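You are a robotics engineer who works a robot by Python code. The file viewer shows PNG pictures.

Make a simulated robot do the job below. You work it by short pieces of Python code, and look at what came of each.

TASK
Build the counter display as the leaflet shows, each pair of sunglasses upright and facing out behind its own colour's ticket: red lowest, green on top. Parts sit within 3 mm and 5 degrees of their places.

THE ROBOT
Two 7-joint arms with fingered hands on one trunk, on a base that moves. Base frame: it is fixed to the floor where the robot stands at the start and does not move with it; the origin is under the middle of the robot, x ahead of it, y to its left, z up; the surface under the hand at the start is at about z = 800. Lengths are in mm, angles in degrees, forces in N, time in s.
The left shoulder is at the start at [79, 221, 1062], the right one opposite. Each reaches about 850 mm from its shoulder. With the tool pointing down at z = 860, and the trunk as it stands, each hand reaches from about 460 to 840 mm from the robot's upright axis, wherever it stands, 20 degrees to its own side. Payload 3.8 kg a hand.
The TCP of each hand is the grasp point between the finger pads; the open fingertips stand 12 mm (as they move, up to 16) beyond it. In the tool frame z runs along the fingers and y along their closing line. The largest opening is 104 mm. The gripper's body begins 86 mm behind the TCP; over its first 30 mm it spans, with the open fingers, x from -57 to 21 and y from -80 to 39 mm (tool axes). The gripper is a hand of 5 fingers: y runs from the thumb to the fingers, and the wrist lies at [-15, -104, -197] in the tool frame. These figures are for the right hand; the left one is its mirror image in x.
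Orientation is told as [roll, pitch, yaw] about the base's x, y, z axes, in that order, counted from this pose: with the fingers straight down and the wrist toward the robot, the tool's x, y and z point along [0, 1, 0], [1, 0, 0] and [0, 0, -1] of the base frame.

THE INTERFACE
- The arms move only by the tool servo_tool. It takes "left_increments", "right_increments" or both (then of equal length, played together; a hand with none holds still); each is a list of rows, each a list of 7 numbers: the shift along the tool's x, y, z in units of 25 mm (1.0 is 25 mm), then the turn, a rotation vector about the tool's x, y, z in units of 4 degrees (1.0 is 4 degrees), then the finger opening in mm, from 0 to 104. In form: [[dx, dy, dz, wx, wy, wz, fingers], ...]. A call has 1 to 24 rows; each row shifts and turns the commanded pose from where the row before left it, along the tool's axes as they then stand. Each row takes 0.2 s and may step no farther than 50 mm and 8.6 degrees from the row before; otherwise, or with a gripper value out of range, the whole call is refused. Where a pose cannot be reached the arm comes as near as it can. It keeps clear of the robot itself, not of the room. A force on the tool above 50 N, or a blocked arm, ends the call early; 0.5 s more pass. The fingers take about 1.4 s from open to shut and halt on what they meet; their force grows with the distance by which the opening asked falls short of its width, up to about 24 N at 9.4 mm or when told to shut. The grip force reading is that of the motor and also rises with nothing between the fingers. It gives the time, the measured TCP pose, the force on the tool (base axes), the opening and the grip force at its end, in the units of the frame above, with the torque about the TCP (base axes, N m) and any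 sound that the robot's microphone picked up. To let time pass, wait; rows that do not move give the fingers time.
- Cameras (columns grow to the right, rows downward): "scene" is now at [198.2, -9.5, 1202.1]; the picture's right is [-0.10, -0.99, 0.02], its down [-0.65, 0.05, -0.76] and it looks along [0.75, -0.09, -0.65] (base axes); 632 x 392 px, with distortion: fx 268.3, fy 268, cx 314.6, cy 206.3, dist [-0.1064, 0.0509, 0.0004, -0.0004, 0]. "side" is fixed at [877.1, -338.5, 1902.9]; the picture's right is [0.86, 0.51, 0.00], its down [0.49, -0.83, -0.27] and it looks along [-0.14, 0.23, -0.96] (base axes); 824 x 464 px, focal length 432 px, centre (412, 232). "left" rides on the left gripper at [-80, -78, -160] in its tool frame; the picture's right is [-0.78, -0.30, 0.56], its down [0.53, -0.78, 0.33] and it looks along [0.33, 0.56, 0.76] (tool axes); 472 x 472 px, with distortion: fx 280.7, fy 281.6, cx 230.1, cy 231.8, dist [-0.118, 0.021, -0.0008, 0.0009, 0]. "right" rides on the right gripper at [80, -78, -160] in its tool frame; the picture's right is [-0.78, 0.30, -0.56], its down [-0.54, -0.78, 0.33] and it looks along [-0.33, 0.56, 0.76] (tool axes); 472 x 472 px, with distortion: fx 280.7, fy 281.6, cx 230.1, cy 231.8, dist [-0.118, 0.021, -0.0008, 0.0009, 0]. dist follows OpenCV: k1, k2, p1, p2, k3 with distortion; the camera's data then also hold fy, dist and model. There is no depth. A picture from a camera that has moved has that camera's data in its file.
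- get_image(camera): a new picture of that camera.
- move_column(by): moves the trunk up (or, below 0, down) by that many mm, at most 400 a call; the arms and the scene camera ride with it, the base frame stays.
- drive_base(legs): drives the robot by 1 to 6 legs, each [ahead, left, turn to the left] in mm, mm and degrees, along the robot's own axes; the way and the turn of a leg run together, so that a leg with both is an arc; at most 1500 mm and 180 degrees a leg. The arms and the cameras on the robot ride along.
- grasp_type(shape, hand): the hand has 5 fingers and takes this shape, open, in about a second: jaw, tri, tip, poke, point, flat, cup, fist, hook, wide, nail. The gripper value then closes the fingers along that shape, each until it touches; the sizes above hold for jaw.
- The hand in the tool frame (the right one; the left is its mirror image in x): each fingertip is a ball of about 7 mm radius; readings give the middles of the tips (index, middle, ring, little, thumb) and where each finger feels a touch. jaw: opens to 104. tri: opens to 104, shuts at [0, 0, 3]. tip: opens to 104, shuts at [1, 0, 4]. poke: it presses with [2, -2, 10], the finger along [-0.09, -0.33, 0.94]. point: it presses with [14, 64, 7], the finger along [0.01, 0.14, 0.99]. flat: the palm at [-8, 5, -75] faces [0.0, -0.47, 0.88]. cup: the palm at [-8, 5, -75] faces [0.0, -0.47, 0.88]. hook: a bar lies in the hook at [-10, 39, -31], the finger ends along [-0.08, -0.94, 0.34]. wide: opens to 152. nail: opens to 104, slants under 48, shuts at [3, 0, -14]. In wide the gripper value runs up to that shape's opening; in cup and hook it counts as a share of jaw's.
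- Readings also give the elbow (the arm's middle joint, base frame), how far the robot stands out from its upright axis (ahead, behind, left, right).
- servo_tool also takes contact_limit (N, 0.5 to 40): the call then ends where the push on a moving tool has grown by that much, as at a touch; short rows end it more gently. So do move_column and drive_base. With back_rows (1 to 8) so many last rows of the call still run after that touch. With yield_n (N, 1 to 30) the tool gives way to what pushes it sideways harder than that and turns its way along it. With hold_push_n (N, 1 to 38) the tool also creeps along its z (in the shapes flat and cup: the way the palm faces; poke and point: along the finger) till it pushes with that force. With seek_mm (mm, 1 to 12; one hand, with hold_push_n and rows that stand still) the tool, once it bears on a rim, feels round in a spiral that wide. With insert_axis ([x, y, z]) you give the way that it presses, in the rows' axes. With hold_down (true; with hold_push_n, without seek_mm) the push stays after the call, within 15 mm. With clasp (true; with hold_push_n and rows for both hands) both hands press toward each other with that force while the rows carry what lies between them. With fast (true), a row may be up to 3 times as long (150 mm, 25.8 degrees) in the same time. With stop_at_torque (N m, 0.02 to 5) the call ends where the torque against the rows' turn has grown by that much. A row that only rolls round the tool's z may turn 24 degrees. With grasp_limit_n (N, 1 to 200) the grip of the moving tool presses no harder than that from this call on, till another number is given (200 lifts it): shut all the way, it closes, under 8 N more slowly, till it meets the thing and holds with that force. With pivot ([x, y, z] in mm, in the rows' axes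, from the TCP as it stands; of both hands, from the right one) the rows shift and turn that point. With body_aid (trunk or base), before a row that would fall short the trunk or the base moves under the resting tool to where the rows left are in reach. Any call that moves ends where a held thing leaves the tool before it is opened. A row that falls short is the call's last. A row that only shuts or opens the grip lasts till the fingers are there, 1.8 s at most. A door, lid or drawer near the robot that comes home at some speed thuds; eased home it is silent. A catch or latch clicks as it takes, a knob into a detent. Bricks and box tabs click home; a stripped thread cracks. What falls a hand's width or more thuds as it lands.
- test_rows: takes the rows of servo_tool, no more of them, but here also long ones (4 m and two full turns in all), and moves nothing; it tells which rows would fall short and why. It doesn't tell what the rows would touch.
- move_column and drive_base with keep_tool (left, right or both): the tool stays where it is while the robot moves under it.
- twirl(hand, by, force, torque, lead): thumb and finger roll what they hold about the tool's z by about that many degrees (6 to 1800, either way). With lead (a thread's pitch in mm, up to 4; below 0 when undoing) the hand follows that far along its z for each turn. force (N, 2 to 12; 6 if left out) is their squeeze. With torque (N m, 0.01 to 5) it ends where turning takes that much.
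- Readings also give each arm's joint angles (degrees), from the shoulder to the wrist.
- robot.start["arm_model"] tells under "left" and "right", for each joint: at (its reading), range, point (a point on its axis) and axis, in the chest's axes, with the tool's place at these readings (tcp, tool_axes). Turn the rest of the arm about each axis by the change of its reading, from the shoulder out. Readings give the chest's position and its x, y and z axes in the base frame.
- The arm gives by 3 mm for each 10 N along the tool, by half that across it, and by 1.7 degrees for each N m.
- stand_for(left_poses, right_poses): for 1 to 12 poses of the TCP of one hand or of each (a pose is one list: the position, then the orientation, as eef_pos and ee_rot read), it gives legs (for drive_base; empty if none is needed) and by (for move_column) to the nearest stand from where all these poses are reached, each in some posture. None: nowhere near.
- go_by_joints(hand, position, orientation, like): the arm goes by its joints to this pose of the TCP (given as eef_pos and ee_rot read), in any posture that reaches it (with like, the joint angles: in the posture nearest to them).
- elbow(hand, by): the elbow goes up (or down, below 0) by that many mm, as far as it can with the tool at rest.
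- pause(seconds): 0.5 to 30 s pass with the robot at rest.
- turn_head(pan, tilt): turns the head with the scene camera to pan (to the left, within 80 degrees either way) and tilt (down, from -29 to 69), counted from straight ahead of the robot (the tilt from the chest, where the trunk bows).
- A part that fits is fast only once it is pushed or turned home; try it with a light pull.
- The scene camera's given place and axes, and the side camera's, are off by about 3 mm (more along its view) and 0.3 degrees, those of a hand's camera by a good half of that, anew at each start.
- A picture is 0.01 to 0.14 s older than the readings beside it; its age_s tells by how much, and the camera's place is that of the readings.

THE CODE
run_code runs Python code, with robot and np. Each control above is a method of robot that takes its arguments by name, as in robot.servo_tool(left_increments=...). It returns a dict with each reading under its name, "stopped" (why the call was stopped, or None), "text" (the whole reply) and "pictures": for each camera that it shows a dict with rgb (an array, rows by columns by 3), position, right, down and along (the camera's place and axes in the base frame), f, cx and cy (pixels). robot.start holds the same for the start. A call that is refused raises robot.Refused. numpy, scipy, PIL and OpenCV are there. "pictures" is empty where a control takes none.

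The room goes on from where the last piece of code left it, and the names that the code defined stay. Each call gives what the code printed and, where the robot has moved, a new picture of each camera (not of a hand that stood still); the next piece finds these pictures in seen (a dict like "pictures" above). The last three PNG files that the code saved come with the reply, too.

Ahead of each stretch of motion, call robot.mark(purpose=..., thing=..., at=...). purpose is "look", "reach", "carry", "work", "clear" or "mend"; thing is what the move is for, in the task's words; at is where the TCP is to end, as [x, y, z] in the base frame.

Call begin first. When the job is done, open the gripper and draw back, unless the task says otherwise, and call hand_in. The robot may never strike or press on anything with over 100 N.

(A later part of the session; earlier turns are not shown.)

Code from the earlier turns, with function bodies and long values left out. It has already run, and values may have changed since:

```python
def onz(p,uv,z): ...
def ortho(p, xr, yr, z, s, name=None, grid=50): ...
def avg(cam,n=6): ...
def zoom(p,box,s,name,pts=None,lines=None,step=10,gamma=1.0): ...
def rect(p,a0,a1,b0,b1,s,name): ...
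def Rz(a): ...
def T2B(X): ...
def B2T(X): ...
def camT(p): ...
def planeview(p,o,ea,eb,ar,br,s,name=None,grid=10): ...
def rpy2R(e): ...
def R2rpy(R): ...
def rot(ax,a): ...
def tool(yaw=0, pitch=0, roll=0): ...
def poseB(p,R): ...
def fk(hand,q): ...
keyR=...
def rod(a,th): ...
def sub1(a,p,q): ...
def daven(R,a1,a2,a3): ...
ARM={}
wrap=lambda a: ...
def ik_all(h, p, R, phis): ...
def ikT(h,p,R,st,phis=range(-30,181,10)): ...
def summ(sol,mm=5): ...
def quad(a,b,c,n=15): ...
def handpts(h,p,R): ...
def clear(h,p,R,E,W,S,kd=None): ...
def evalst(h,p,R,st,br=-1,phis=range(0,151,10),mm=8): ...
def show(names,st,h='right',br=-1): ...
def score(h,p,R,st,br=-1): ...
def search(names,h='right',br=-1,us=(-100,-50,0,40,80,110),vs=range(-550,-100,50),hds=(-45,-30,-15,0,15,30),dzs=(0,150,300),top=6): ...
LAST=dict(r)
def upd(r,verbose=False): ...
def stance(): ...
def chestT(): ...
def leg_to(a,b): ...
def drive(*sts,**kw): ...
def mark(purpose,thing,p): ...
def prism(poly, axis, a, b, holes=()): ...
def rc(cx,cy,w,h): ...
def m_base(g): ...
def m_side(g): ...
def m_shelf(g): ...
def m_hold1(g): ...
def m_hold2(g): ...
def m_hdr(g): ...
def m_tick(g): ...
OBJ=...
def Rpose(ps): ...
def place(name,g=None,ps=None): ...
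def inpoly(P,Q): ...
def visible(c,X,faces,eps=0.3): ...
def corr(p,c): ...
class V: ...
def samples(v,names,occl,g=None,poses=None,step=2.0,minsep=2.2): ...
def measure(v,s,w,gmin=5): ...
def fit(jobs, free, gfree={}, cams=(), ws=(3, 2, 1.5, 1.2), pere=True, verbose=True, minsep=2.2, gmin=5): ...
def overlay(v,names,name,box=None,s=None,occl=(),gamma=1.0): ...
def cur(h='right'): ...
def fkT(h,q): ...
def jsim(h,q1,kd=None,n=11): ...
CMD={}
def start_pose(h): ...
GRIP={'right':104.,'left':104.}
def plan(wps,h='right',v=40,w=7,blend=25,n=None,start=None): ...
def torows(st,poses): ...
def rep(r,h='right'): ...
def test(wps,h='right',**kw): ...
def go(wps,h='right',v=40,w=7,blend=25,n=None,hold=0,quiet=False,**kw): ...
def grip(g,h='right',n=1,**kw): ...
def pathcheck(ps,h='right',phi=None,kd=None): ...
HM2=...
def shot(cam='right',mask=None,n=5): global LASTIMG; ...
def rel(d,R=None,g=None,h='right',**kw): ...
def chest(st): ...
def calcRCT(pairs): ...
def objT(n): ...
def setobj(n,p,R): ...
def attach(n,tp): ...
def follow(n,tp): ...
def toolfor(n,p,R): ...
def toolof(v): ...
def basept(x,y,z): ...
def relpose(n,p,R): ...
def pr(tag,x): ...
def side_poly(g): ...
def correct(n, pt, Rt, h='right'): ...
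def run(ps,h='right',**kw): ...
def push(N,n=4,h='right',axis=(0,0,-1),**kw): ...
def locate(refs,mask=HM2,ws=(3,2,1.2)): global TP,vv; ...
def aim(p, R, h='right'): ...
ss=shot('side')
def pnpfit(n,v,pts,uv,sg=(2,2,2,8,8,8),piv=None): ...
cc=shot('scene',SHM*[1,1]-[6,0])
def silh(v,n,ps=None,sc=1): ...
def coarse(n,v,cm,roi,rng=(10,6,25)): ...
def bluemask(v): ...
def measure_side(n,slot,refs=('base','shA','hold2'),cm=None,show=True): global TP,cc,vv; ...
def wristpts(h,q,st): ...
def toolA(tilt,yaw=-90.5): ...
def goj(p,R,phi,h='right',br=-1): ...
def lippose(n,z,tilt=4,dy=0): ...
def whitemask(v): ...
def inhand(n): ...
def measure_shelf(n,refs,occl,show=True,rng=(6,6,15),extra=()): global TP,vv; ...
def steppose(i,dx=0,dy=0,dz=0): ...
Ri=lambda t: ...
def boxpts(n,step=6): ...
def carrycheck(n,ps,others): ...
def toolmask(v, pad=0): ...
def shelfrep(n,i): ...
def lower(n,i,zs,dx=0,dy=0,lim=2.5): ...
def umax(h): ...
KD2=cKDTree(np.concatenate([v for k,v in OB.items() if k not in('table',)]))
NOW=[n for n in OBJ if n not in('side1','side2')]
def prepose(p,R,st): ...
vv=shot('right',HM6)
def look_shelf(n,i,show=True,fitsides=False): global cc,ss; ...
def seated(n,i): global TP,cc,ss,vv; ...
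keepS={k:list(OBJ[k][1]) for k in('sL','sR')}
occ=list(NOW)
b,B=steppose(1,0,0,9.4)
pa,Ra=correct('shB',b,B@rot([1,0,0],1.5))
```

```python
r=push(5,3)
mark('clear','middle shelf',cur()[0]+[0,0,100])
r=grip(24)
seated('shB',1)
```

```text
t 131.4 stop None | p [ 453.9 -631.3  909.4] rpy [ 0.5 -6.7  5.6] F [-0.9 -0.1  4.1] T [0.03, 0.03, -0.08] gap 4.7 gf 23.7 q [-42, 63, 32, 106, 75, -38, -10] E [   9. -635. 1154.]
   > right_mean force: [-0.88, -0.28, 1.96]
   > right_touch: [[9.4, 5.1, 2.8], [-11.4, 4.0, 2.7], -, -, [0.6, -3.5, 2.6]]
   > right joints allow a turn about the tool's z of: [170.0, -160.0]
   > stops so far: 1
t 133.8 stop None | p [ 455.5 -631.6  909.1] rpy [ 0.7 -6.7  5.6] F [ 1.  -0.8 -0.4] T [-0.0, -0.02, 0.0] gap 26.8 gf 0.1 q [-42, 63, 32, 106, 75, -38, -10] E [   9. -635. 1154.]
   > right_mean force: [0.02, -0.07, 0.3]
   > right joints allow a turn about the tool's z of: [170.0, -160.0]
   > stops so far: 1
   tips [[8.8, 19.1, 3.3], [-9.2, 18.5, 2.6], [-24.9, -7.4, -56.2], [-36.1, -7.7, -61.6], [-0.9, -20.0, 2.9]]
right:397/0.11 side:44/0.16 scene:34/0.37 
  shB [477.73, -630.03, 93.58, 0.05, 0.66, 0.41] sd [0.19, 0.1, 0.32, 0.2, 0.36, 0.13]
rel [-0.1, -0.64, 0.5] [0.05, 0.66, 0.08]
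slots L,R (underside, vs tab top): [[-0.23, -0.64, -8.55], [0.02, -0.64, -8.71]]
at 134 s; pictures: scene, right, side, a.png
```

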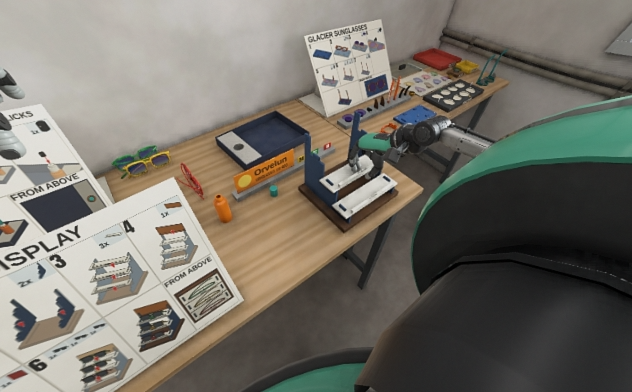

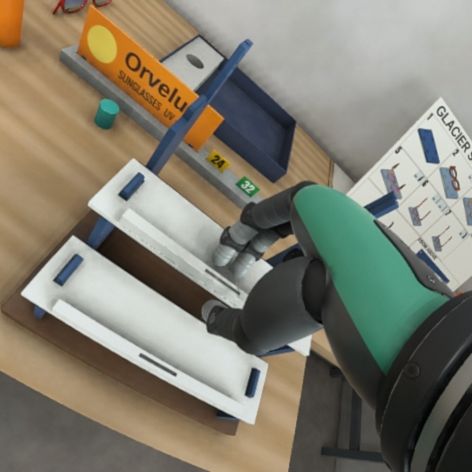

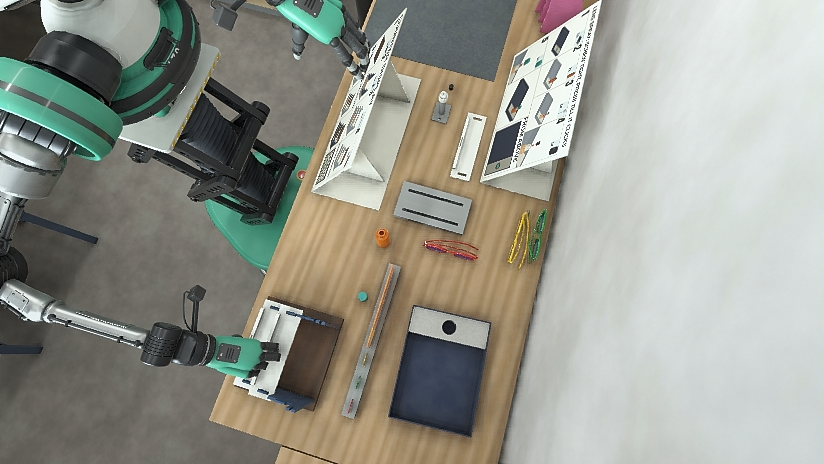

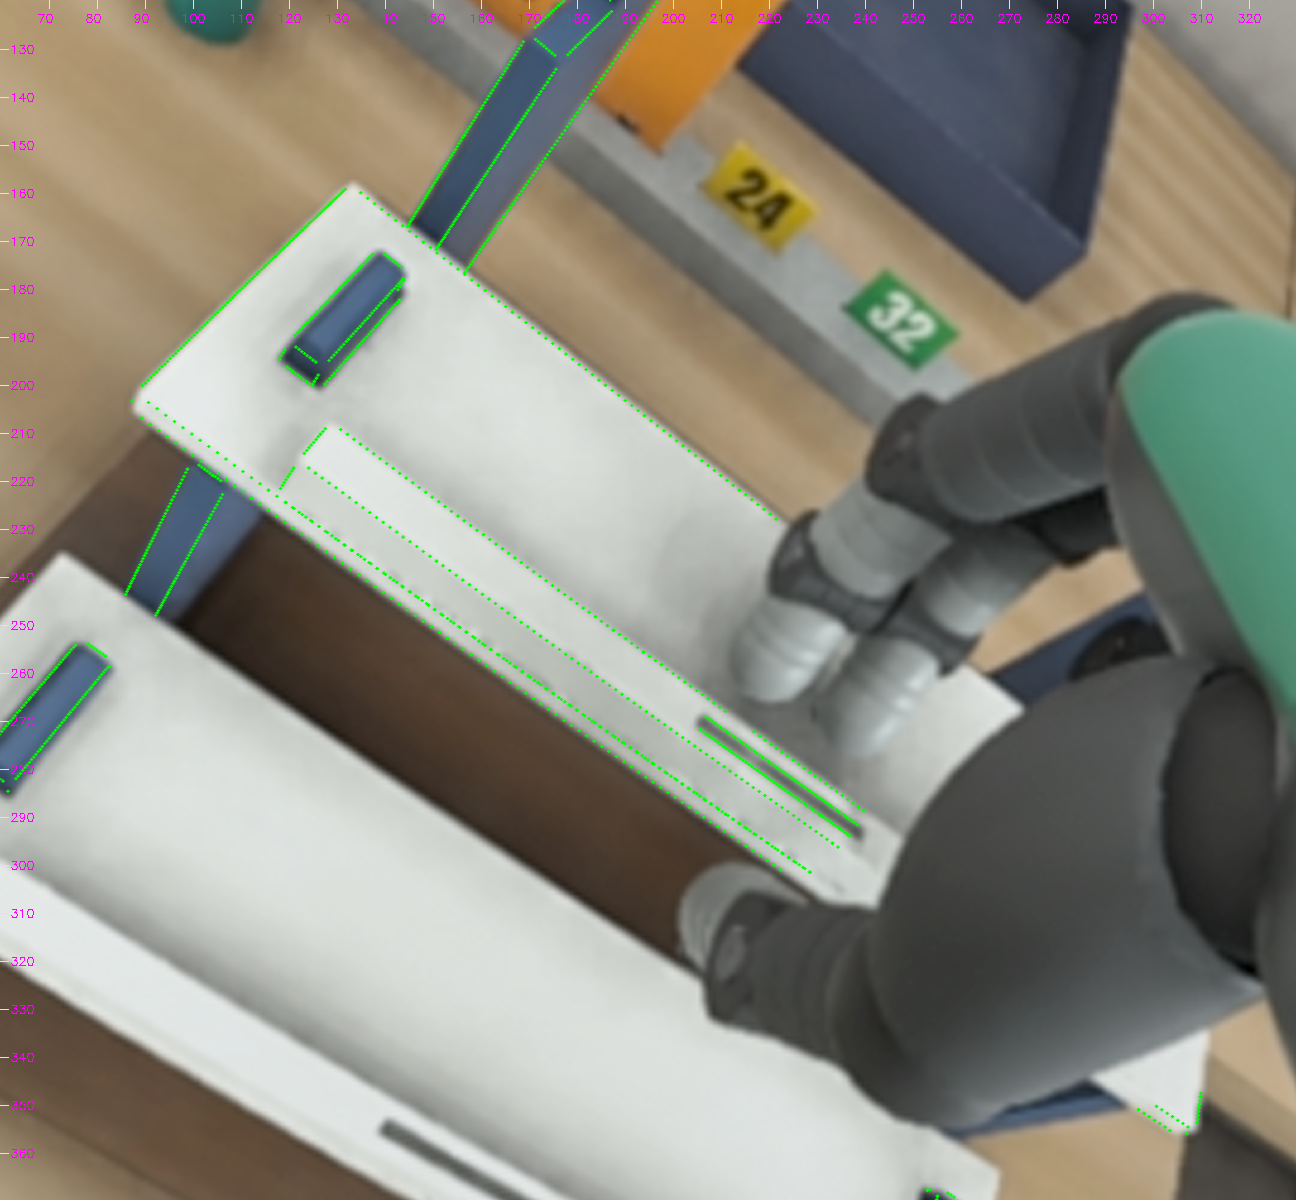

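```python
keyR['shC']=lippose('shC',13.5); keyR['shCup']=(keyR['shC'][0]+[0,-30,240],keyR['shC'][1])
print(keyR['shC'][0],R2rpy(keyR['shC'][1]))
def phitab(p,R,st,phis=range(40,141,10)):
    c,Rc=chest(st); S=c+Rc@ARM['right']['S']
    for ph,q,mg,E,W in ikT('right',p,R,st,phis):
        if q[5]<0 and q[1]<140 and abs(q[2])<140: print('   ',ph,np.round(q).astype(int).tolist(),'m',int(mg),'c',int(clear('right',p,R,E,W,S)),E.round())
for st in [(135,-270,62,0),(140,-340,70,0),(135,-250,45,0),(130,-200,45,0),(135,-300,50,0)]:
    print(st); phitab(*keyR['shC'],st,range(50,131,20)); print('  up'); phitab(*keyR['shCup'],st,range(50,131,20))
```

```text
[739.4  32.6 815.4] [ 0.  -4.   0.5]
(135, -270, 62, 0)
    50 [32, 34, -34, 74, 2, -79, 84] m 35 c -9 [ 541. -299. 1050.]
    70 [43, 43, -57, 74, 16, -78, 96] m 37 c 3 [ 577. -297. 1093.]
    90 [60, 47, -84, 74, 30, -73, 106] m 41 c 30 [ 601. -282. 1142.]
    110 [78, 45, -113, 74, 43, -66, 116] m 33 c 36 [ 608. -255. 1191.]
    130 [92, 38, -138, 74, 56, -58, 124] m 9 c 35 [ 599. -219. 1234.]
  up
    50 [42, 46, -25, 100, 15, -109, 71] m 6 c 44 [ 593. -314. 1113.]
    70 [58, 59, -49, 100, 33, -103, 85] m 12 c 108 [ 623. -336. 1179.]
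    90 [91, 65, -90, 100, 48, -93, 96] m 21 c 126 [ 634. -342. 1254.]
    110 [-56, 121, 49, 100, 62, -81, 104] m 9 c 126 [ 625. -332. 1328.]
    110 [124, 59, -131, 100, 62, -81, 104] m 15 c 126 [ 625. -332. 1328.]
    130 [-41, 134, 24, 100, 74, -68, 110] m 13 c 126 [ 596. -306. 1393.]
(140, -340, 70, 0)
    50 [35, 34, -33, 66, 3, -79, 87] m 35 c -7 [ 550. -300. 1060.]
    70 [45, 42, -56, 66, 18, -77, 97] m 37 c 6 [ 581. -297. 1098.]
    90 [60, 46, -83, 66, 32, -73, 106] m 41 c 30 [ 600. -282. 1142.]
    110 [77, 45, -111, 66, 47, -67, 115] m 36 c 35 [ 605. -258. 1185.]
    130 [89, 38, -136, 66, 61, -58, 122] m 11 c 33 [ 594. -228. 1223.]
  up
    50 [44, 47, -24, 94, 14, -109, 74] m 5 c 56 [ 604. -318. 1122.]
    70 [60, 60, -50, 94, 33, -103, 87] m 11 c 116 [ 634. -337. 1184.]
    90 [91, 65, -91, 94, 49, -94, 98] m 20 c 126 [ 644. -342. 1254.]
    110 [-58, 121, 49, 94, 63, -83, 105] m 8 c 126 [ 635. -333. 1324.]
    110 [122, 59, -131, 94, 63, -83, 105] m 16 c 126 [ 635. -333. 1324.]
    130 [-43, 133, 24, 94, 76, -70, 110] m 13 c 126 [ 606. -311. 1386.]
(135, -250, 45, 0)
    50 [48, 17, -51, 56, 3, -72, 81] m 39 c -28 [ 505. -284. 1070.]
    70 [57, 22, -72, 56, 18, -71, 91] m 44 c -19 [ 531. -285. 1102.]
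    90 [68, 23, -93, 56, 33, -67, 99] m 46 c 2 [ 548. -275. 1139.]
    110 [78, 21, -114, 56, 47, -61, 107] m 32 c 13 [ 553. -256. 1176.]
    130 [87, 15, -134, 56, 62, -54, 113] m 12 c 16 [ 547. -231. 1208.]
  up
    50 [59, 29, -43, 86, 14, -103, 69] m 12 c 44 [ 559. -315. 1129.]
    70 [73, 37, -64, 86, 32, -98, 81] m 17 c 100 [ 586. -335. 1186.]
    90 [91, 41, -90, 86, 48, -89, 91] m 25 c 126 [ 596. -342. 1251.]
    110 [109, 38, -115, 86, 62, -79, 98] m 31 c 126 [ 588. -333. 1316.]
    130 [123, 29, -137, 86, 76, -67, 103] m 10 c 126 [ 564. -311. 1373.]
(130, -200, 45, 0)
    50 [40, 25, -46, 69, 2, -75, 80] m 40 c -33 [ 506. -288. 1054.]
    70 [52, 32, -68, 69, 16, -73, 91] m 41 c -20 [ 540. -289. 1094.]
    90 [66, 34, -92, 69, 30, -69, 101] m 46 c 10 [ 563. -278. 1140.]
    110 [80, 31, -115, 69, 43, -62, 111] m 31 c 22 [ 572. -254. 1186.]
    130 [91, 24, -136, 69, 55, -54, 119] m 10 c 24 [ 567. -220. 1227.]
  up
    50 [52, 36, -37, 96, 16, -104, 67] m 10 c 33 [ 557. -310. 1117.]
    70 [68, 46, -60, 96, 33, -98, 80] m 16 c 95 [ 585. -334. 1180.]
    90 [91, 50, -90, 96, 48, -89, 91] m 25 c 126 [ 595. -342. 1252.]
    110 [114, 46, -120, 96, 61, -78, 99] m 27 c 126 [ 588. -331. 1323.]
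(135, -300, 50, 0)
    50 [52, 14, -51, 46, 3, -70, 83] m 37 c -32 [ 505. -281. 1085.]
    70 [60, 18, -71, 46, 19, -69, 91] m 40 c -20 [ 525. -280. 1110.]
    90 [68, 19, -92, 46, 35, -66, 98] m 42 c -2 [ 538. -272. 1139.]
    110 [77, 17, -113, 46, 51, -61, 104] m 33 c 6 [ 541. -258. 1168.]
    130 [84, 13, -133, 46, 67, -54, 108] m 13 c 8 [ 534. -239. 1193.]
  up
    50 [62, 28, -43, 80, 14, -102, 71] m 12 c 53 [ 564. -320. 1138.]
    70 [74, 36, -65, 80, 31, -98, 82] m 17 c 105 [ 590. -337. 1191.]
    90 [91, 39, -90, 80, 48, -90, 91] m 25 c 126 [ 599. -342. 1251.]
    110 [108, 36, -115, 80, 63, -80, 98] m 32 c 126 [ 592. -334. 1311.]
    130 [121, 28, -136, 80, 78, -68, 102] m 10 c 126 [ 568. -315. 1365.]
at 134 s; pictures: none, as the robot has not moved
```

```python
print(LAST['trunk travel left (down, up)'],LAST['stands out'])
for st in [(135,-240,70,0),(135,-280,80,0),(135,-200,70,0),(135,-240,70,60),(135,-200,62,60),(135,-180,70,100)]:
    print(st); phitab(*keyR['shC'],st,range(50,111,20)); print('  up'); phitab(*keyR['shCup'],st,range(50,111,20))
```

```text
[-329.0, 128.0] [505.0, 369.0, 400.0, 555.0]
(135, -240, 70, 0)
    50 [11, 41, -15, 89, 1, -82, 84] m 33 c -3 [ 546. -302. 1039.]
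    70 [20, 54, -35, 89, 14, -80, 97] m 34 c 12 [ 591. -300. 1089.]
    90 [42, 64, -68, 89, 26, -75, 109] m 39 c 40 [ 622. -281. 1146.]
    110 [76, 64, -112, 89, 38, -68, 121] m 35 c 40 [ 635. -246. 1203.]
  up
    50 [18, 54, 1, 113, 17, -111, 71] m 3 c 38 [ 599. -309. 1101.]
    70 [22, 71, -12, 113, 34, -104, 85] m 10 c 107 [ 630. -335. 1174.]
    90 [92, 85, -92, 113, 49, -94, 97] m 21 c 126 [ 641. -342. 1256.]
    110 [-21, 109, 12, 113, 60, -81, 107] m 30 c 126 [ 632. -329. 1339.]
(135, -280, 80, 0)
    50 [2, 42, -2, 90, 1, -82, 85] m 32 c 0 [ 554. -304. 1039.]
    70 [7, 56, -19, 90, 14, -81, 98] m 34 c 18 [ 599. -301. 1090.]
    90 [24, 69, -49, 90, 26, -76, 111] m 38 c 40 [ 629. -280. 1148.]
    110 [69, 72, -104, 90, 38, -69, 122] m 42 c 40 [ 641. -244. 1204.]
  up
    50 [4, 56, 17, 114, 18, -112, 72] m 3 c 42 [ 606. -309. 1101.]
    70 [-8, 72, 19, 114, 35, -105, 87] m 10 c 111 [ 637. -335. 1175.]
    90 [88, 94, -88, 114, 49, -94, 99] m 20 c 126 [ 648. -341. 1258.]
    110 [8, 108, -19, 114, 61, -81, 108] m 30 c 126 [ 638. -328. 1340.]
(135, -200, 70, 0)
    50 [1, 41, -6, 96, 0, -81, 82] m 33 c -6 [ 538. -300. 1035.]
    70 [7, 56, -23, 96, 12, -80, 96] m 35 c 9 [ 587. -300. 1088.]
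    90 [28, 69, -55, 96, 23, -75, 110] m 39 c 40 [ 623. -280. 1148.]
    110 [73, 71, -110, 96, 34, -69, 123] m 36 c 40 [ 640. -242. 1208.]
  up
    50 [5, 54, 13, 120, 19, -111, 69] m 4 c 29 [ 591. -305. 1095.]
    70 [-4, 72, 13, 120, 35, -104, 84] m 11 c 102 [ 621. -334. 1171.]
    90 [88, 93, -88, 120, 48, -93, 96] m 22 c 126 [ 632. -342. 1258.]
    110 [4, 108, -13, 120, 59, -79, 106] m 24 c 126 [ 623. -328. 1343.]
(135, -240, 70, 60)
    50 [13, 37, -19, 78, -3, -73, 87] m 41 c -26 [ 534. -290. 1088.]
    70 [21, 49, -40, 78, 10, -73, 100] m 42 c 13 [ 576. -285. 1130.]
    90 [39, 57, -69, 78, 22, -69, 112] m 45 c 36 [ 607. -264. 1177.]
    110 [64, 57, -105, 78, 34, -64, 123] m 42 c 40 [ 621. -230. 1224.]
  up
    50 [10, 51, 1, 112, 13, -104, 73] m 10 c 60 [ 583. -323. 1139.]
    70 [14, 68, -12, 112, 28, -99, 88] m 16 c 126 [ 621. -341. 1210.]
    90 [57, 83, -64, 112, 42, -90, 101] m 25 c 126 [ 640. -339. 1291.]
    110 [-37, 106, 21, 112, 53, -78, 111] m 28 c 126 [ 639. -317. 1370.]
(135, -200, 62, 60)
    50 [17, 36, -26, 78, -3, -72, 86] m 42 c -32 [ 523. -287. 1087.]
    70 [27, 47, -48, 78, 9, -71, 98] m 43 c 8 [ 566. -283. 1129.]
    90 [45, 53, -77, 78, 21, -68, 110] m 46 c 31 [ 597. -264. 1176.]
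    110 [67, 52, -109, 78, 32, -63, 122] m 38 c 39 [ 613. -230. 1223.]
  up
    50 [17, 49, -8, 112, 13, -103, 71] m 12 c 55 [ 571. -321. 1138.]
    70 [27, 66, -26, 112, 28, -97, 86] m 17 c 125 [ 608. -340. 1209.]
    90 [71, 77, -79, 112, 41, -88, 99] m 26 c 126 [ 628. -340. 1290.]
    110 [-50, 110, 34, 112, 53, -77, 110] m 16 c 126 [ 628. -318. 1370.]
(135, -180, 70, 100)
    50 [1, 36, -10, 81, -7, -67, 87] m 48 c -21 [ 514. -274. 1116.]
    70 [7, 48, -29, 81, 4, -67, 101] m 47 c 13 [ 561. -270. 1156.]
    90 [22, 58, -57, 81, 14, -65, 114] m 49 c 33 [ 598. -248. 1200.]
    110 [49, 62, -95, 81, 24, -61, 127] m 45 c 40 [ 620. -210. 1243.]
  up
    50 [-10, 47, 15, 119, 11, -98, 72] m 17 c 71 [ 552. -324. 1162.]
    70 [-18, 64, 13, 119, 24, -93, 87] m 22 c 126 [ 596. -341. 1234.]
    90 [-36, 82, 22, 119, 35, -85, 101] m 25 c 126 [ 625. -335. 1316.]
    110 [-4, 100, -19, 119, 44, -74, 114] m 25 c 126 [ 634. -305. 1397.]
at 134 s; pictures: none, as the robot has not moved
```

```python
ST=(135,-260,64,0)
pp,Rp=prepose(keyR['shC'][0]+[0,-15,255],keyR['shC'][1],ST); print(pp,R2rpy(Rp))
p0,R0=start_pose('right')
wp=[(p0+[-5,0,40],R0,24),(p0+[0,10,130],Rz(-12)@R0,24),(pp,Rp,22)]
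ps=test(wp,v=40,w=8,blend=40)
for p,R,g in ps[::2]+[ps[-1]]:
    print(p.round(),[(x[0],np.round(x[1]).astype(int).tolist()) for x in ikT('right',p,R,chestT(),[50,70,90]) if x[1][5]<0 and x[1][1]<110 and abs(x[1][2])<135])
```

```text
[ 566.2 -572.5 1070.4] [  0.   -4.  -64.3]
12 rows: every row is in reach
[ 453. -631.  927.] [(50, [-21, 43, 33, 108, 63, -61, -19]), (70, [-35, 57, 34, 108, 71, -47, -11]), (90, [-59, 70, 45, 108, 79, -32, -5])]
[ 454. -626. 1003.] [(50, [-21, 47, 39, 117, 59, -69, -2]), (70, [-42, 60, 46, 117, 67, -54, 6])]
[ 473. -614. 1044.] [(50, [-14, 52, 33, 121, 47, -77, 20]), (70, [-36, 66, 44, 121, 55, -64, 31]), (90, [94, 105, -96, 121, 61, -50, 42])]
[ 504. -600. 1053.] [(50, [3, 54, 16, 120, 33, -88, 41]), (70, [-8, 72, 17, 120, 43, -78, 54]), (90, [93, 94, -94, 120, 51, -66, 66])]
[ 536. -586. 1062.] [(50, [24, 53, -5, 113, 23, -100, 58]), (70, [32, 70, -23, 113, 37, -92, 72]), (90, [94, 81, -93, 113, 48, -82, 83])]
[ 561. -575. 1069.] [(50, [40, 49, -20, 104, 17, -110, 69]), (70, [55, 63, -45, 104, 35, -103, 83]), (90, [94, 70, -92, 104, 50, -93, 94])]
[ 566. -573. 1070.] [(50, [42, 48, -22, 102, 16, -111, 71]), (70, [58, 62, -47, 102, 34, -105, 85]), (90, [94, 68, -92, 102, 50, -95, 96])]
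at 134 s; pictures: scene, side
```

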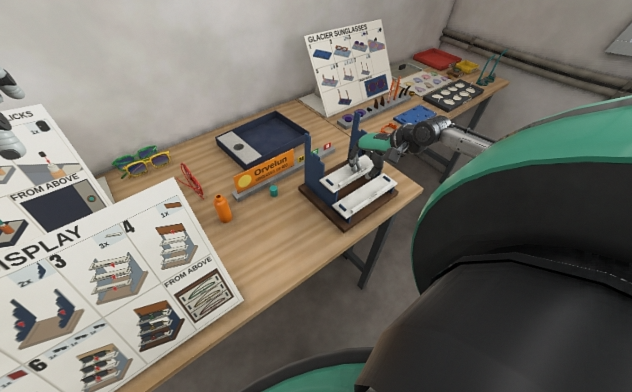

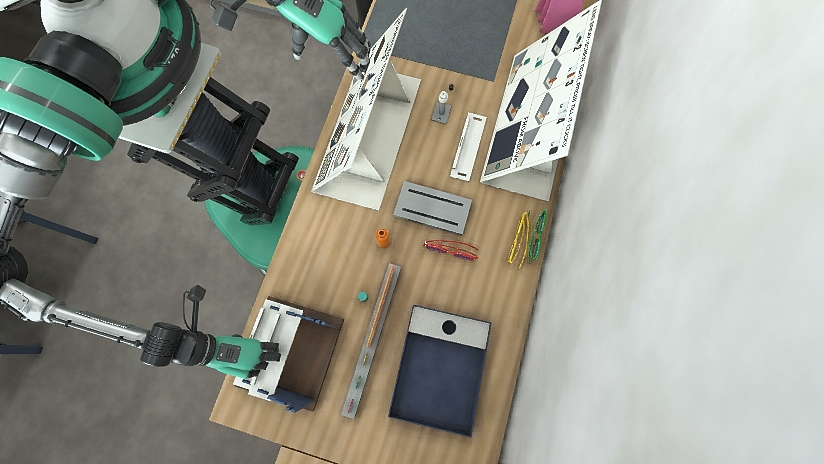

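```python
mark('reach','top shelf',keyR['shC'][0])
r=go(wp,v=40,w=8,blend=40)
ok=(not r['stopped']) and np.linalg.norm(cur()[0]-pp)<12
print(ok)
if ok:
    r=drive(ST); CMD.pop('right',None); rep(r,'right')
```

```text
t 136.9 stop None | p [ 565.8 -571.1 1069.5] rpy [  0.1  -4.1 -64.4] F [-0.4  0.6 -0.7] T [0.02, -0.01, 0.01] gap 21.5 gf 0.1 q [-48, 120, 41, 102, 65, -81, 105] E [ 215. -612. 1342.]
   > right joints allow a turn about the tool's z of: [80.0, -180.0]
   > stops so far: 1
True
legs [[   5. -147.   65.]] stopped None stance [ 135.1 -261.8   63.3    0. ]
t 140.3 stop None | p [ 739.2   10.6 1068.6] rpy [ 0.1 -4.1  0.1] F [ 0.1 -0.1 -0.3] T [-0.02, -0.0, 0.01] gap 21.5 gf 0.0 q [-48, 120, 41, 102, 65, -81, 105] E [ 623. -324. 1342.]
   > the trunk leant on something, up to 11 N
   > stops so far: 1
at 140 s; pictures: scene, right, left, side
```

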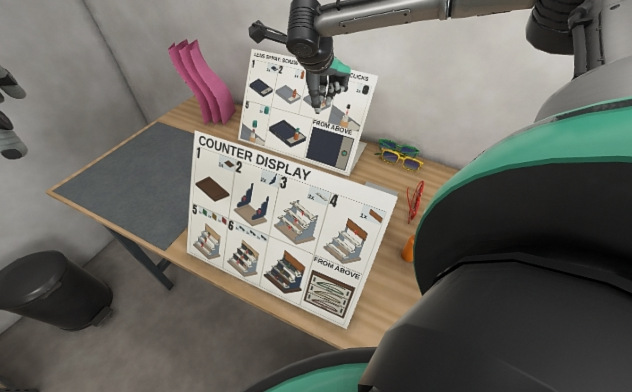

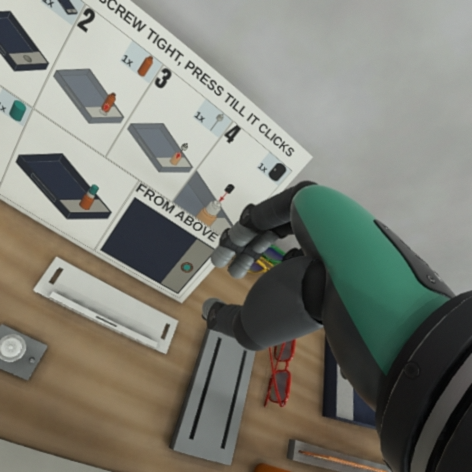

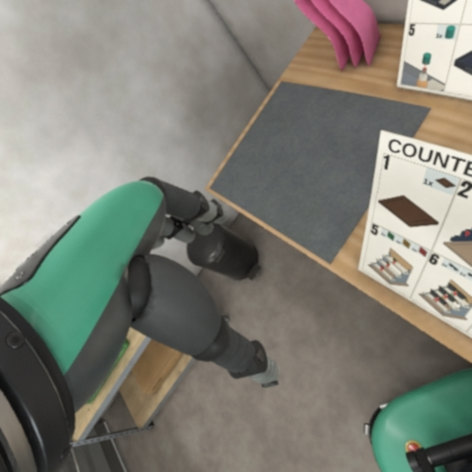

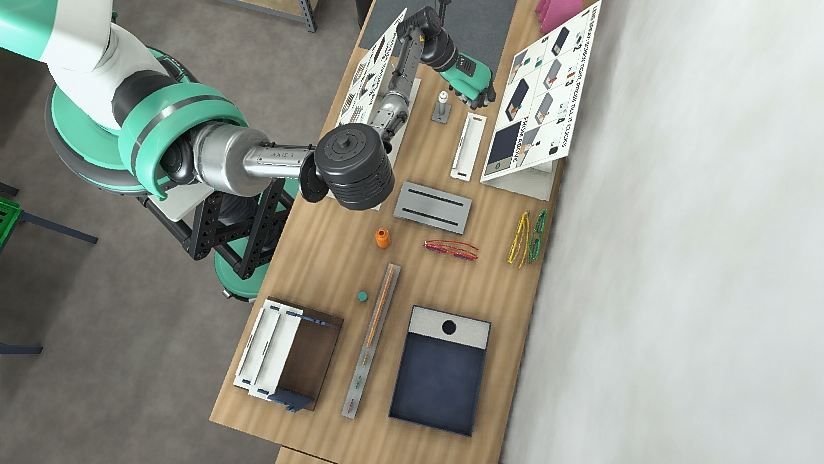

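```python
print(r['text'])
s0=shot('side'); zoom(s0.p,(150,120,370,330),6,'a.png',gamma=0.6)
print(chestT())
```

```text
time_s: 140.3
left_eef_pos: [250.1, 203.6, 1245.2]
left_ee_rot: [0.0, 0.3, 77.2]
left_ft_force: [0.1, 1.1, 0.0]
left_wrist_torque: [0.03, -0.01, -0.04]
left_finger_gap: 103.5
left_grasp_force: 0.1
left_shape: jaw
left_fingertips: [[-5.5, 57.3, 2.9], [10.4, 58.6, 4.3], [28.0, 59.3, 0.6], [43.1, 57.8, -19.5], [0.2, -59.1, 1.7]]
left_joint angles: [91.3, 26.8, -55.5, 113.1, 62.4, -114.5, 69.7]
left_elbow: [-61.4, 136.6, 1266.1]
right_eef_pos: [715.3, 186.6, 1068.6]
right_ee_rot: [0.1, -4.1, 13.9]
right_ft_force: [0.1, -0.1, -0.3]
right_wrist_torque: [-0.02, -0.01, 0.01]
right_finger_gap: 21.5
right_grasp_force: 0.0
right_shape: tri
right_fingertips: [[7.9, 17.8, 3.7], [-7.9, 17.9, 3.4], [-24.9, -6.6, -55.5], [-36.8, -7.9, -61.6], [0.3, -19.1, 3.4]]
right_joint angles: [-47.8, 120.2, 41.1, 102.5, 64.6, -81.1, 105.0]
right_elbow: [681.8, -166.0, 1342.3]
the trunk leant on something, up to 11 N
trunk travel left (down, up): [-329.0, 128.0]
robot x, y, heading: [193.6, -222.0, 77.1]
stands out: [551.0, 383.0, 400.0, 541.0]
chest position: [191.6, -238.8, 1257.4]
chest axes: [[0.2209, 0.9743, -0.0452], [-0.9753, 0.2211, 0.0001], [0.0101, 0.044, 0.999]]
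head pan, tilt: [-37.9, 48.0]
stops so far: 1
(array([ 129.1, -277.6, 1257.4]), array([[ 0.4, -0.9,  0. ],
       [ 0.9,  0.4,  0. ],
       [-0. ,  0. ,  1. ]]))
at 140 s; pictures: a.png
```

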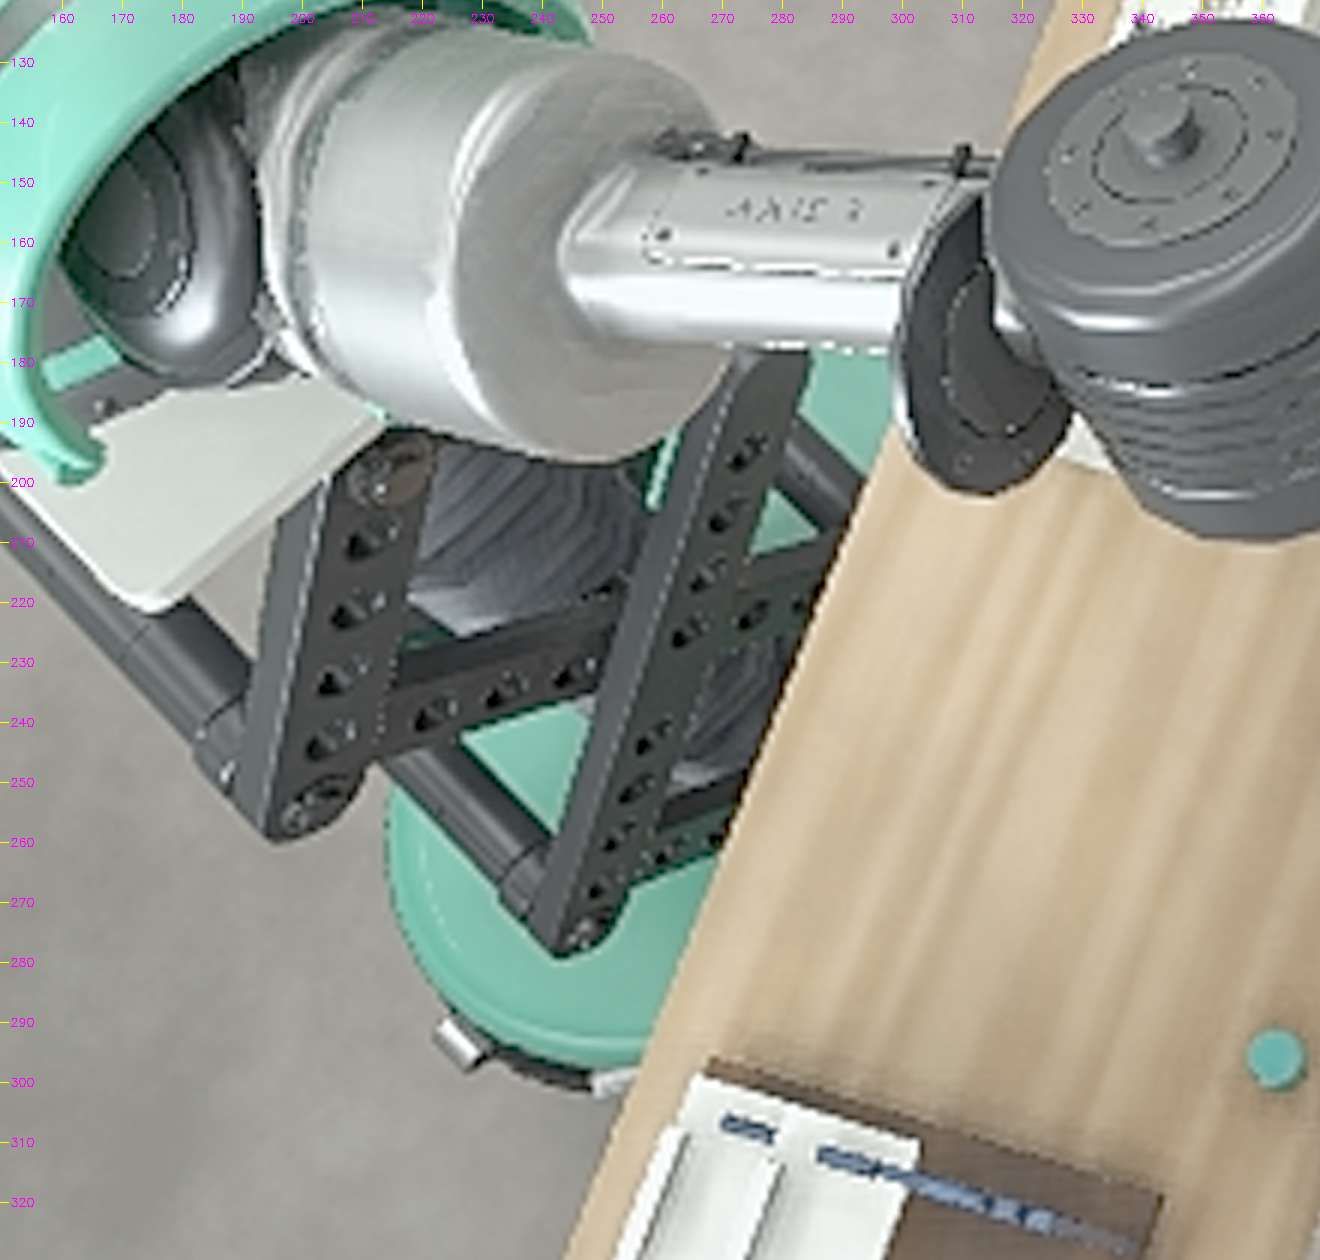

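```python
r=upd(robot.pause(seconds=0.5)); print([l for l in r['text'].split('\n') if 'leant' in l or 'sound' in l or 'robot x' in l])
# outline of the table edge and the scissor's corner in the side picture
c=s0.c()
for px in [(245,277),(283,180),(222,192),(197,258),(215,188)]:
    print(px,[onz(c,px,z).round().tolist() for z in (500,650,790,900)])
```

```text
['robot x, y, heading: [193.6, -222.0, 77.1]']
(245, 277) [[179.0, -477.0, 500.0], [242.0, -484.0, 650.0], [301.0, -490.0, 790.0], [347.0, -495.0, 900.0]]
(283, 180) [[174.0, -122.0, 500.0], [238.0, -166.0, 650.0], [297.0, -208.0, 790.0], [344.0, -241.0, 900.0]]
(222, 192) [[-12.0, -224.0, 500.0], [72.0, -258.0, 650.0], [150.0, -289.0, 790.0], [211.0, -314.0, 900.0]]
(197, 258) [[2.0, -464.0, 500.0], [84.0, -472.0, 650.0], [160.0, -479.0, 790.0], [221.0, -485.0, 900.0]]
(215, 188) [[-41.0, -218.0, 500.0], [46.0, -252.0, 650.0], [127.0, -284.0, 790.0], [190.0, -309.0, 900.0]]
at 141 s; pictures: scene, side
```

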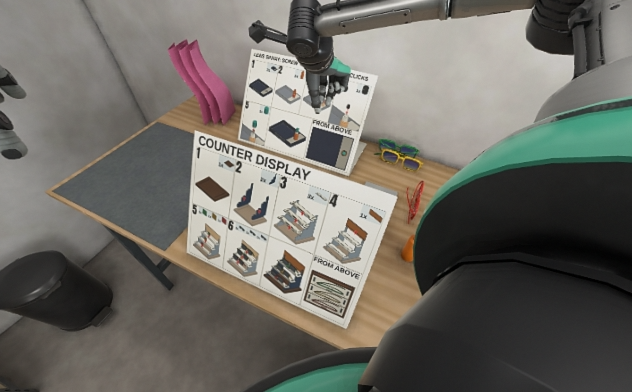

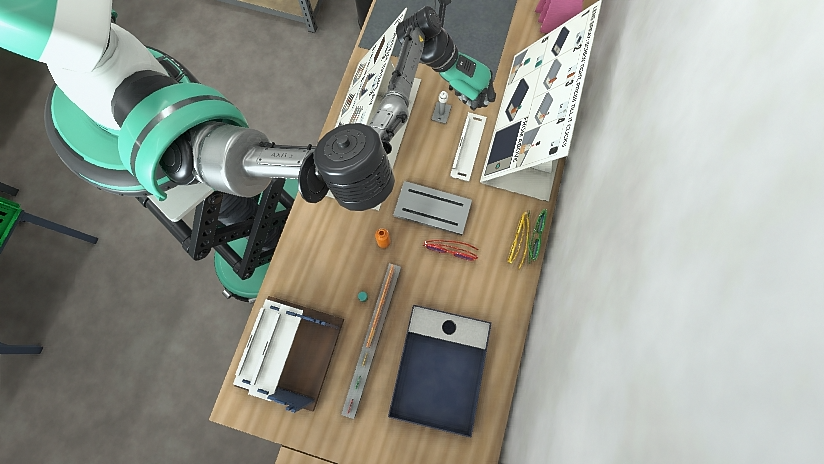

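```python
def phitab2(p,R,st,phis=range(40,171,10)):
    c,Rc=chest(st); S=c+Rc@ARM['right']['S']
    for ph,q,mg,E,W in ikT('right',p,R,st,phis):
        if q[5]<0 and q[1]>90 and mg>0: print('   ',ph,np.round(q).astype(int).tolist(),'m',int(mg),'c',int(clear('right',p,R,E,W,S)),E.round())
for st in [(135,-262,63.3,0),(105,-262,63.3,-150),(105,-262,63.3,-200),(105,-262,63.3,-250),(105,-230,70,-200)]:
    print(st); phitab2(*keyR['shC'],st,range(90,171,10))
p,R=cur()
q1=[x for x in ikT('right',p,R,chestT(),[90]) if x[1][5]<0 and x[1][1]<90][0][1]; print(q1.round()); jsim('right',q1,KD2)
ps=test([(keyR['shC'][0]+[0,0,60],keyR['shC'][1],22)])
```

```text
(135, -262, 63.3, 0)
(105, -262, 63.3, -150)
    130 [-59, 134, 31, 89, 67, -62, 113] m 6 c 26 [ 582. -256. 1185.]
    140 [-55, 140, 21, 89, 73, -56, 116] m 6 c 23 [ 567. -237. 1208.]
(105, -262, 63.3, -200)
    120 [-57, 127, 39, 91, 65, -71, 106] m 8 c 23 [ 590. -284. 1135.]
    130 [-51, 134, 28, 91, 72, -64, 109] m 13 c 21 [ 577. -269. 1163.]
    140 [-47, 141, 18, 91, 78, -58, 111] m 6 c 17 [ 560. -251. 1187.]
(105, -262, 63.3, -250)
    110 [-58, 122, 51, 92, 63, -79, 99] m 7 c 16 [ 595. -304. 1077.]
    120 [-49, 128, 37, 92, 70, -73, 102] m 16 c 10 [ 584. -294. 1109.]
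    130 [-43, 134, 26, 92, 77, -67, 104] m 12 c 13 [ 569. -280. 1137.]
    140 [-40, 141, 17, 92, 83, -60, 105] m 5 c 9 [ 550. -264. 1162.]
(105, -230, 70, -200)
    100 [-62, 102, 53, 104, 51, -82, 101] m 3 c 29 [ 614. -304. 1077.]
    110 [-42, 108, 28, 104, 57, -76, 106] m 24 c 28 [ 609. -294. 1114.]
    120 [-34, 116, 15, 104, 62, -70, 109] m 30 c 31 [ 600. -278. 1149.]
    130 [-31, 124, 6, 104, 67, -63, 113] m 22 c 27 [ 586. -260. 1181.]
    140 [-30, 132, 0, 104, 73, -56, 116] m 14 c 23 [ 569. -237. 1208.]
    150 [-31, 141, -5, 104, 78, -49, 118] m 6 c 18 [ 547. -213. 1229.]
[ 94.  68. -92. 102.  50. -95.  96.]
0.0 [ 740.2    9.2 1069.5] z [0.07, 0.0, -1.0] E [ 623.8 -324.7 1343.2] W [ 621.9   -6.4 1258.6] c 132
0.1 [ 795.3  -49.2 1094.7] z [0.13, -0.0, -0.99] E [ 620.9 -366.9 1350.1] W [ 665.8  -48.9 1277.1] c 144
0.2 [ 829.1 -104.3 1101.9] z [0.13, -0.0, -0.99] E [ 617.2 -404.4 1343. ] W [ 699.1  -91.1 1283.5] c 133
0.3 [ 844.2 -145.6 1091.8] z [0.1, 0.01, -0.99] E [ 614.3 -432.9 1324.8] W [ 721.2 -125.  1277.5] c 137
0.4 [ 844.3 -166.1 1070. ] z [0.05, 0.03, -1.0] E [ 613.5 -449.3 1299.6] W [ 732.3 -144.4 1262.4] c 139
0.5 [ 833.4 -163.6 1044.8] z [-0.01, 0.05, -1.0] E [ 615.3 -452.3 1272.5] W [ 733.  -146.  1243.9] c 136
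0.6 [ 815.2 -141.  1024.5] z [-0.06, 0.07, -1.0] E [ 619.6 -442.2 1248.7] W [ 724.1 -130.6 1228.6] c 123
0.7 [ 793.1 -104.8 1015.2] z [-0.09, 0.07, -0.99] E [ 625.5 -421.4 1232.9] W [ 706.5 -102.4 1221.4] c 112
0.8 [ 770.7  -63.  1019.6] z [-0.08, 0.05, -1.0] E [ 631.6 -393.4 1228.4] W [ 681.6  -67.9 1224.7] c 119
0.9 [ 751.6  -22.8 1037.9] z [-0.03, 0.03, -1.0] E [ 636.2 -362.7 1237.2] W [ 651.9  -33.7 1237.8] c 141
1.0 [ 739.2   10.2 1069. ] z [0.07, 0.0, -1.0] E [ 637.5 -334.  1259.1] W [ 620.9   -5.1 1258.2] c 131
7 rows: every row is in reach
at 141 s; pictures: scene, side
```

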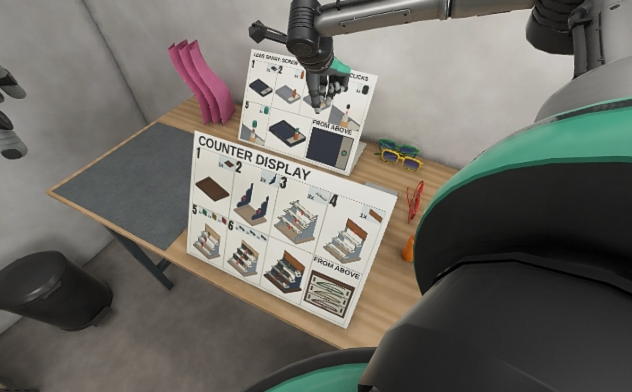

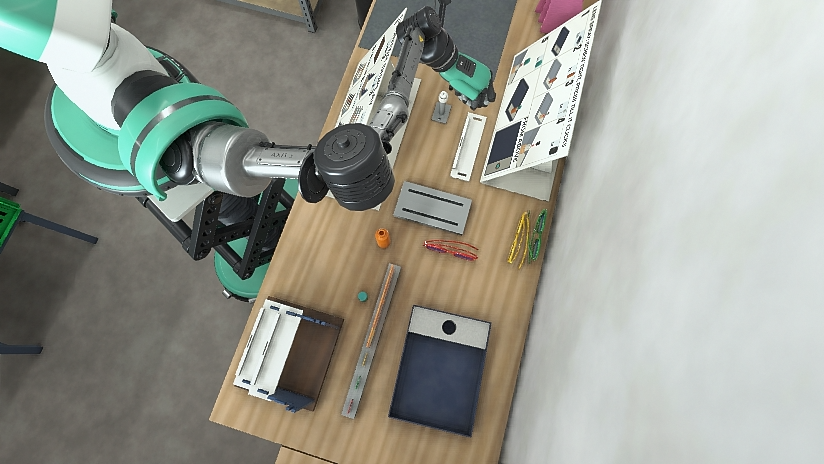

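```python
for pt,ph in [((745,5,1000),95),((745,-10,980),100)]:
    pt=np.array(pt,float)
    q1=[x for x in ikT('right',pt,keyR['shC'][1],chestT(),[ph]) if x[1][5]<0 and x[1][1]<90][0][1]; print(q1.round()); jsim('right',q1,KD2)
vv=shot('right',HM2); fit([(vv,['shC'],['shC'])],{'shC':[5,5,0,0,0,3]},ws=(6,4,2,1.2),pere=False); overlay(vv,['shC','hold1'],'a.png',box=(0,200,300,472))
```

```text
[ 91.  68. -99. 101.  47. -87. 101.]
0.0 [ 740.2    9.2 1069.5] z [0.07, 0.0, -1.0] E [ 623.8 -324.7 1343.2] W [ 621.9   -6.4 1258.6] c 132
0.1 [ 797.2  -50.5 1088.5] z [0.13, -0.0, -0.99] E [ 621.2 -366.5 1349.2] W [ 667.8  -50.  1270.9] c 140
0.2 [ 832.8 -107.  1089.8] z [0.13, -0.0, -0.99] E [ 617.8 -403.7 1341.7] W [ 702.7  -93.4 1271.2] c 125
0.3 [ 848.9 -150.  1073.7] z [0.11, 0.0, -0.99] E [ 615.  -432.2 1323.2] W [ 725.5 -128.6 1259.1] c 129
0.4 [ 849.1 -171.9 1045.6] z [0.06, 0.02, -1.0] E [ 614.  -448.8 1297.7] W [ 736.3 -149.  1237.4] c 134
0.5 [ 837.4 -170.6 1013.7] z [-0.0, 0.05, -1.0] E [ 615.5 -452.2 1270.2] W [ 736.  -151.3 1212.2] c 130
0.6 [ 818.  -148.6  986.4] z [-0.05, 0.06, -1.0] E [ 619.3 -442.8 1245.5] W [ 725.7 -136.2 1189.8] c 114
0.7 [ 794.7 -112.6  969.5] z [-0.08, 0.06, -0.99] E [ 624.7 -422.7 1228.4] W [ 706.9 -108.2 1175.2] c 96
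0.8 [772.  -70.4 966.2] z [-0.08, 0.05, -1.0] E [ 630.6 -395.1 1222. ] W [ 682.   -73.8 1170.9] c 94
0.9 [754.  -29.3 976.6] z [-0.03, 0.03, -1.0] E [ 635.4 -364.3 1228.5] W [ 654.   -39.6 1176.4] c 112
1.0 [ 745.2    5.1 1000.2] z [0.07, 0.0, -1.0] E [ 637.4 -334.9 1247.9] W [ 627.4  -10.9 1189.6] c 105
[  98.   69. -111.  103.   47.  -83.  105.]
0.0 [ 740.2    9.2 1069.5] z [0.07, 0.0, -1.0] E [ 623.8 -324.7 1343.2] W [ 621.9   -6.4 1258.6] c 132
0.1 [ 798.   -52.5 1086.8] z [0.13, -0.0, -0.99] E [ 620.7 -367.3 1350.4] W [ 668.3  -51.7 1269.1] c 138
0.2 [ 833.3 -110.9 1085.7] z [0.13, -0.0, -0.99] E [ 616.8 -405.4 1343.4] W [ 703.4  -96.9 1267.3] c 124
0.3 [ 848.1 -154.7 1066.5] z [0.1, 0.01, -0.99] E [ 613.7 -434.5 1324.9] W [ 725.5 -133.3 1252.4] c 130
0.4 [ 846.1 -176.2 1035.1] z [0.05, 0.03, -1.0] E [ 612.7 -451.4 1299.2] W [ 734.8 -154.  1227.8] c 137
0.5 [ 831.8 -173.5 1000.5] z [-0.01, 0.05, -1.0] E [ 614.3 -454.8 1271.7] W [ 732.4 -155.7 1200. ] c 131
0.6 [ 809.9 -150.3  971.2] z [-0.06, 0.07, -1.0] E [ 618.5 -445.1 1247.6] W [ 719.8 -140.1 1175.7] c 115
0.7 [ 785.1 -114.3  953.2] z [-0.09, 0.07, -0.99] E [ 624.4 -424.9 1231.8] W [ 699.4 -112.4 1159.8] c 97
0.8 [762.6 -74.2 948.9] z [-0.08, 0.06, -0.99] E [ 630.6 -398.  1227.5] W [ 674.2  -79.9 1154.3] c 94
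0.9 [747.7 -37.6 958.1] z [-0.03, 0.03, -1.0] E [ 635.6 -369.1 1236.5] W [ 648.5  -49.4 1158.3] c 95
1.0 [745.2  -9.9 980.2] z [0.07, 0.0, -1.0] E [ 637.5 -342.8 1258.5] W [ 627.4  -25.9 1169.6] c 89
right:177/0.03 
  shC [761.39, 32.5, 0, 0, 0, 0.4] sd [0.11, 0.15, 0.11]
at 141 s; pictures: a.png
```

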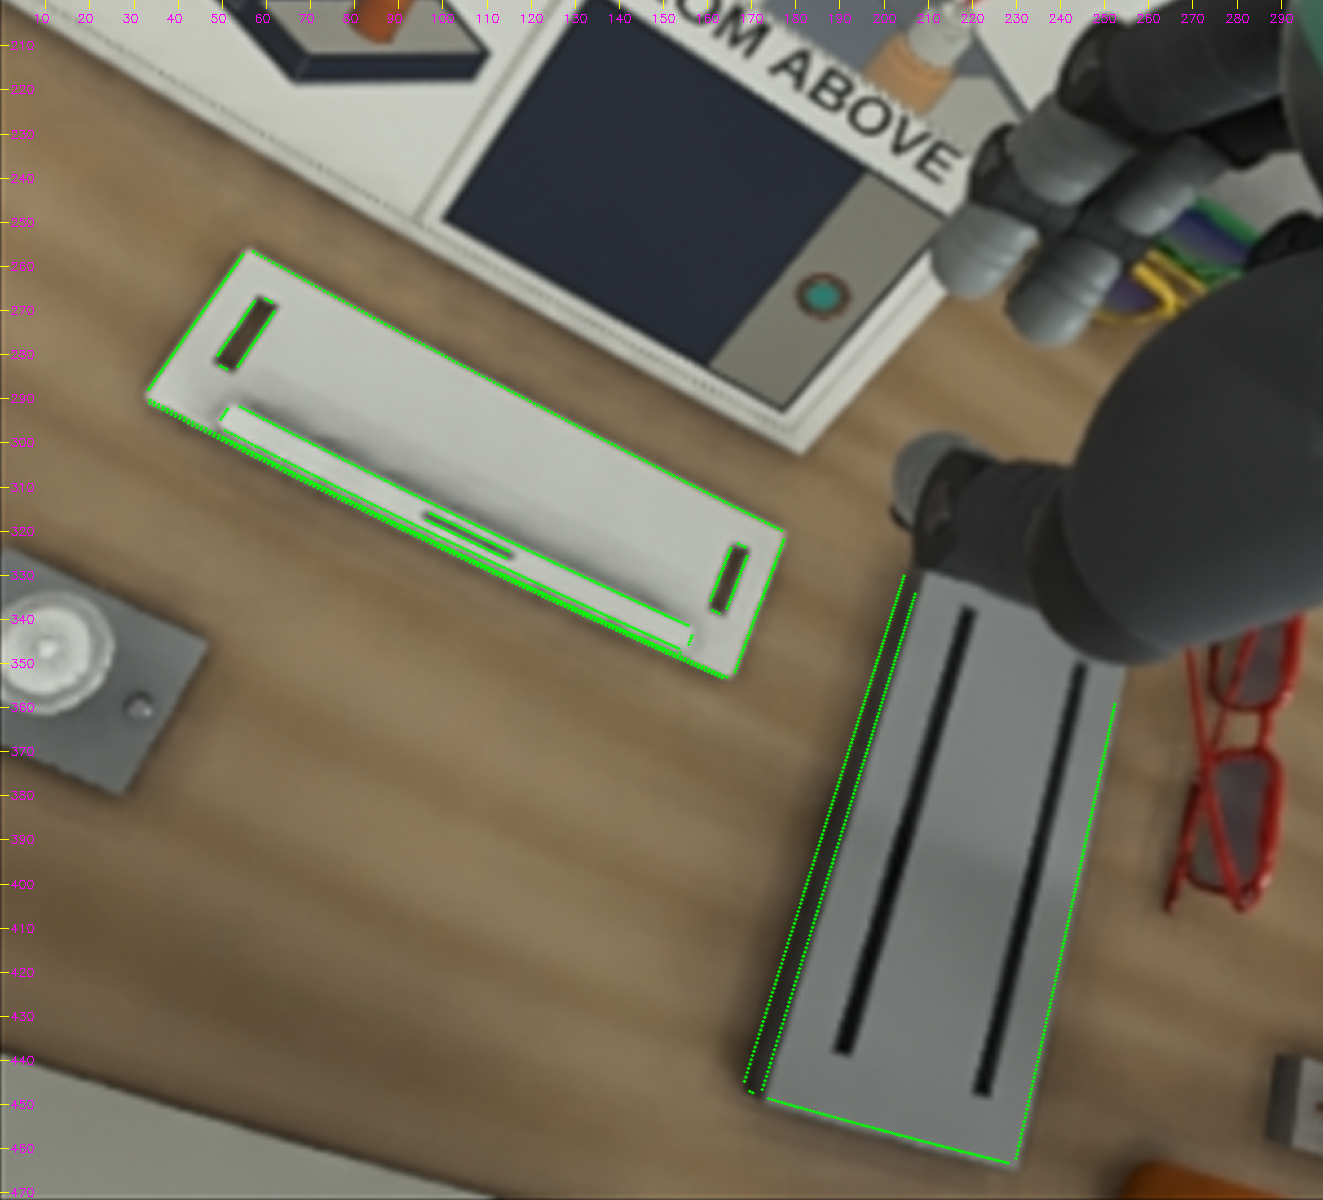

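```python
pt=np.array([760,-25,995.]); Rt=keyR['shC'][1]
q1=[x for x in ikT('right',pt,Rt,chestT(),[96]) if x[1][5]<0 and x[1][1]<90][0][1]; print(q1.round()); ps_=poseB(pt,Rt)
try:
    r=upd(robot.go_by_joints(hand='right',position=ps_[:3],orientation=ps_[3:],like=[float(a) for a in q1])); CMD['right']=(pt,Rt); rep(r,'right')
except robot.Refused as e: print('refused',e)
```

```text
[  93.   73. -102.  104.   46.  -84.  100.]
t 145.5 stop None | p [760.2 -24.6 995.8] rpy [-0.1 -4.   0.5] F [ 0.6  0.2 -0.7] T [0.0, 0.01, 0.03] gap 21.5 gf 0.1 q [88, 74, -97, 104, 45, -85, 99] E [ 635. -363. 1246.]
   > stops so far: 1
at 146 s; pictures: scene, right, side
```

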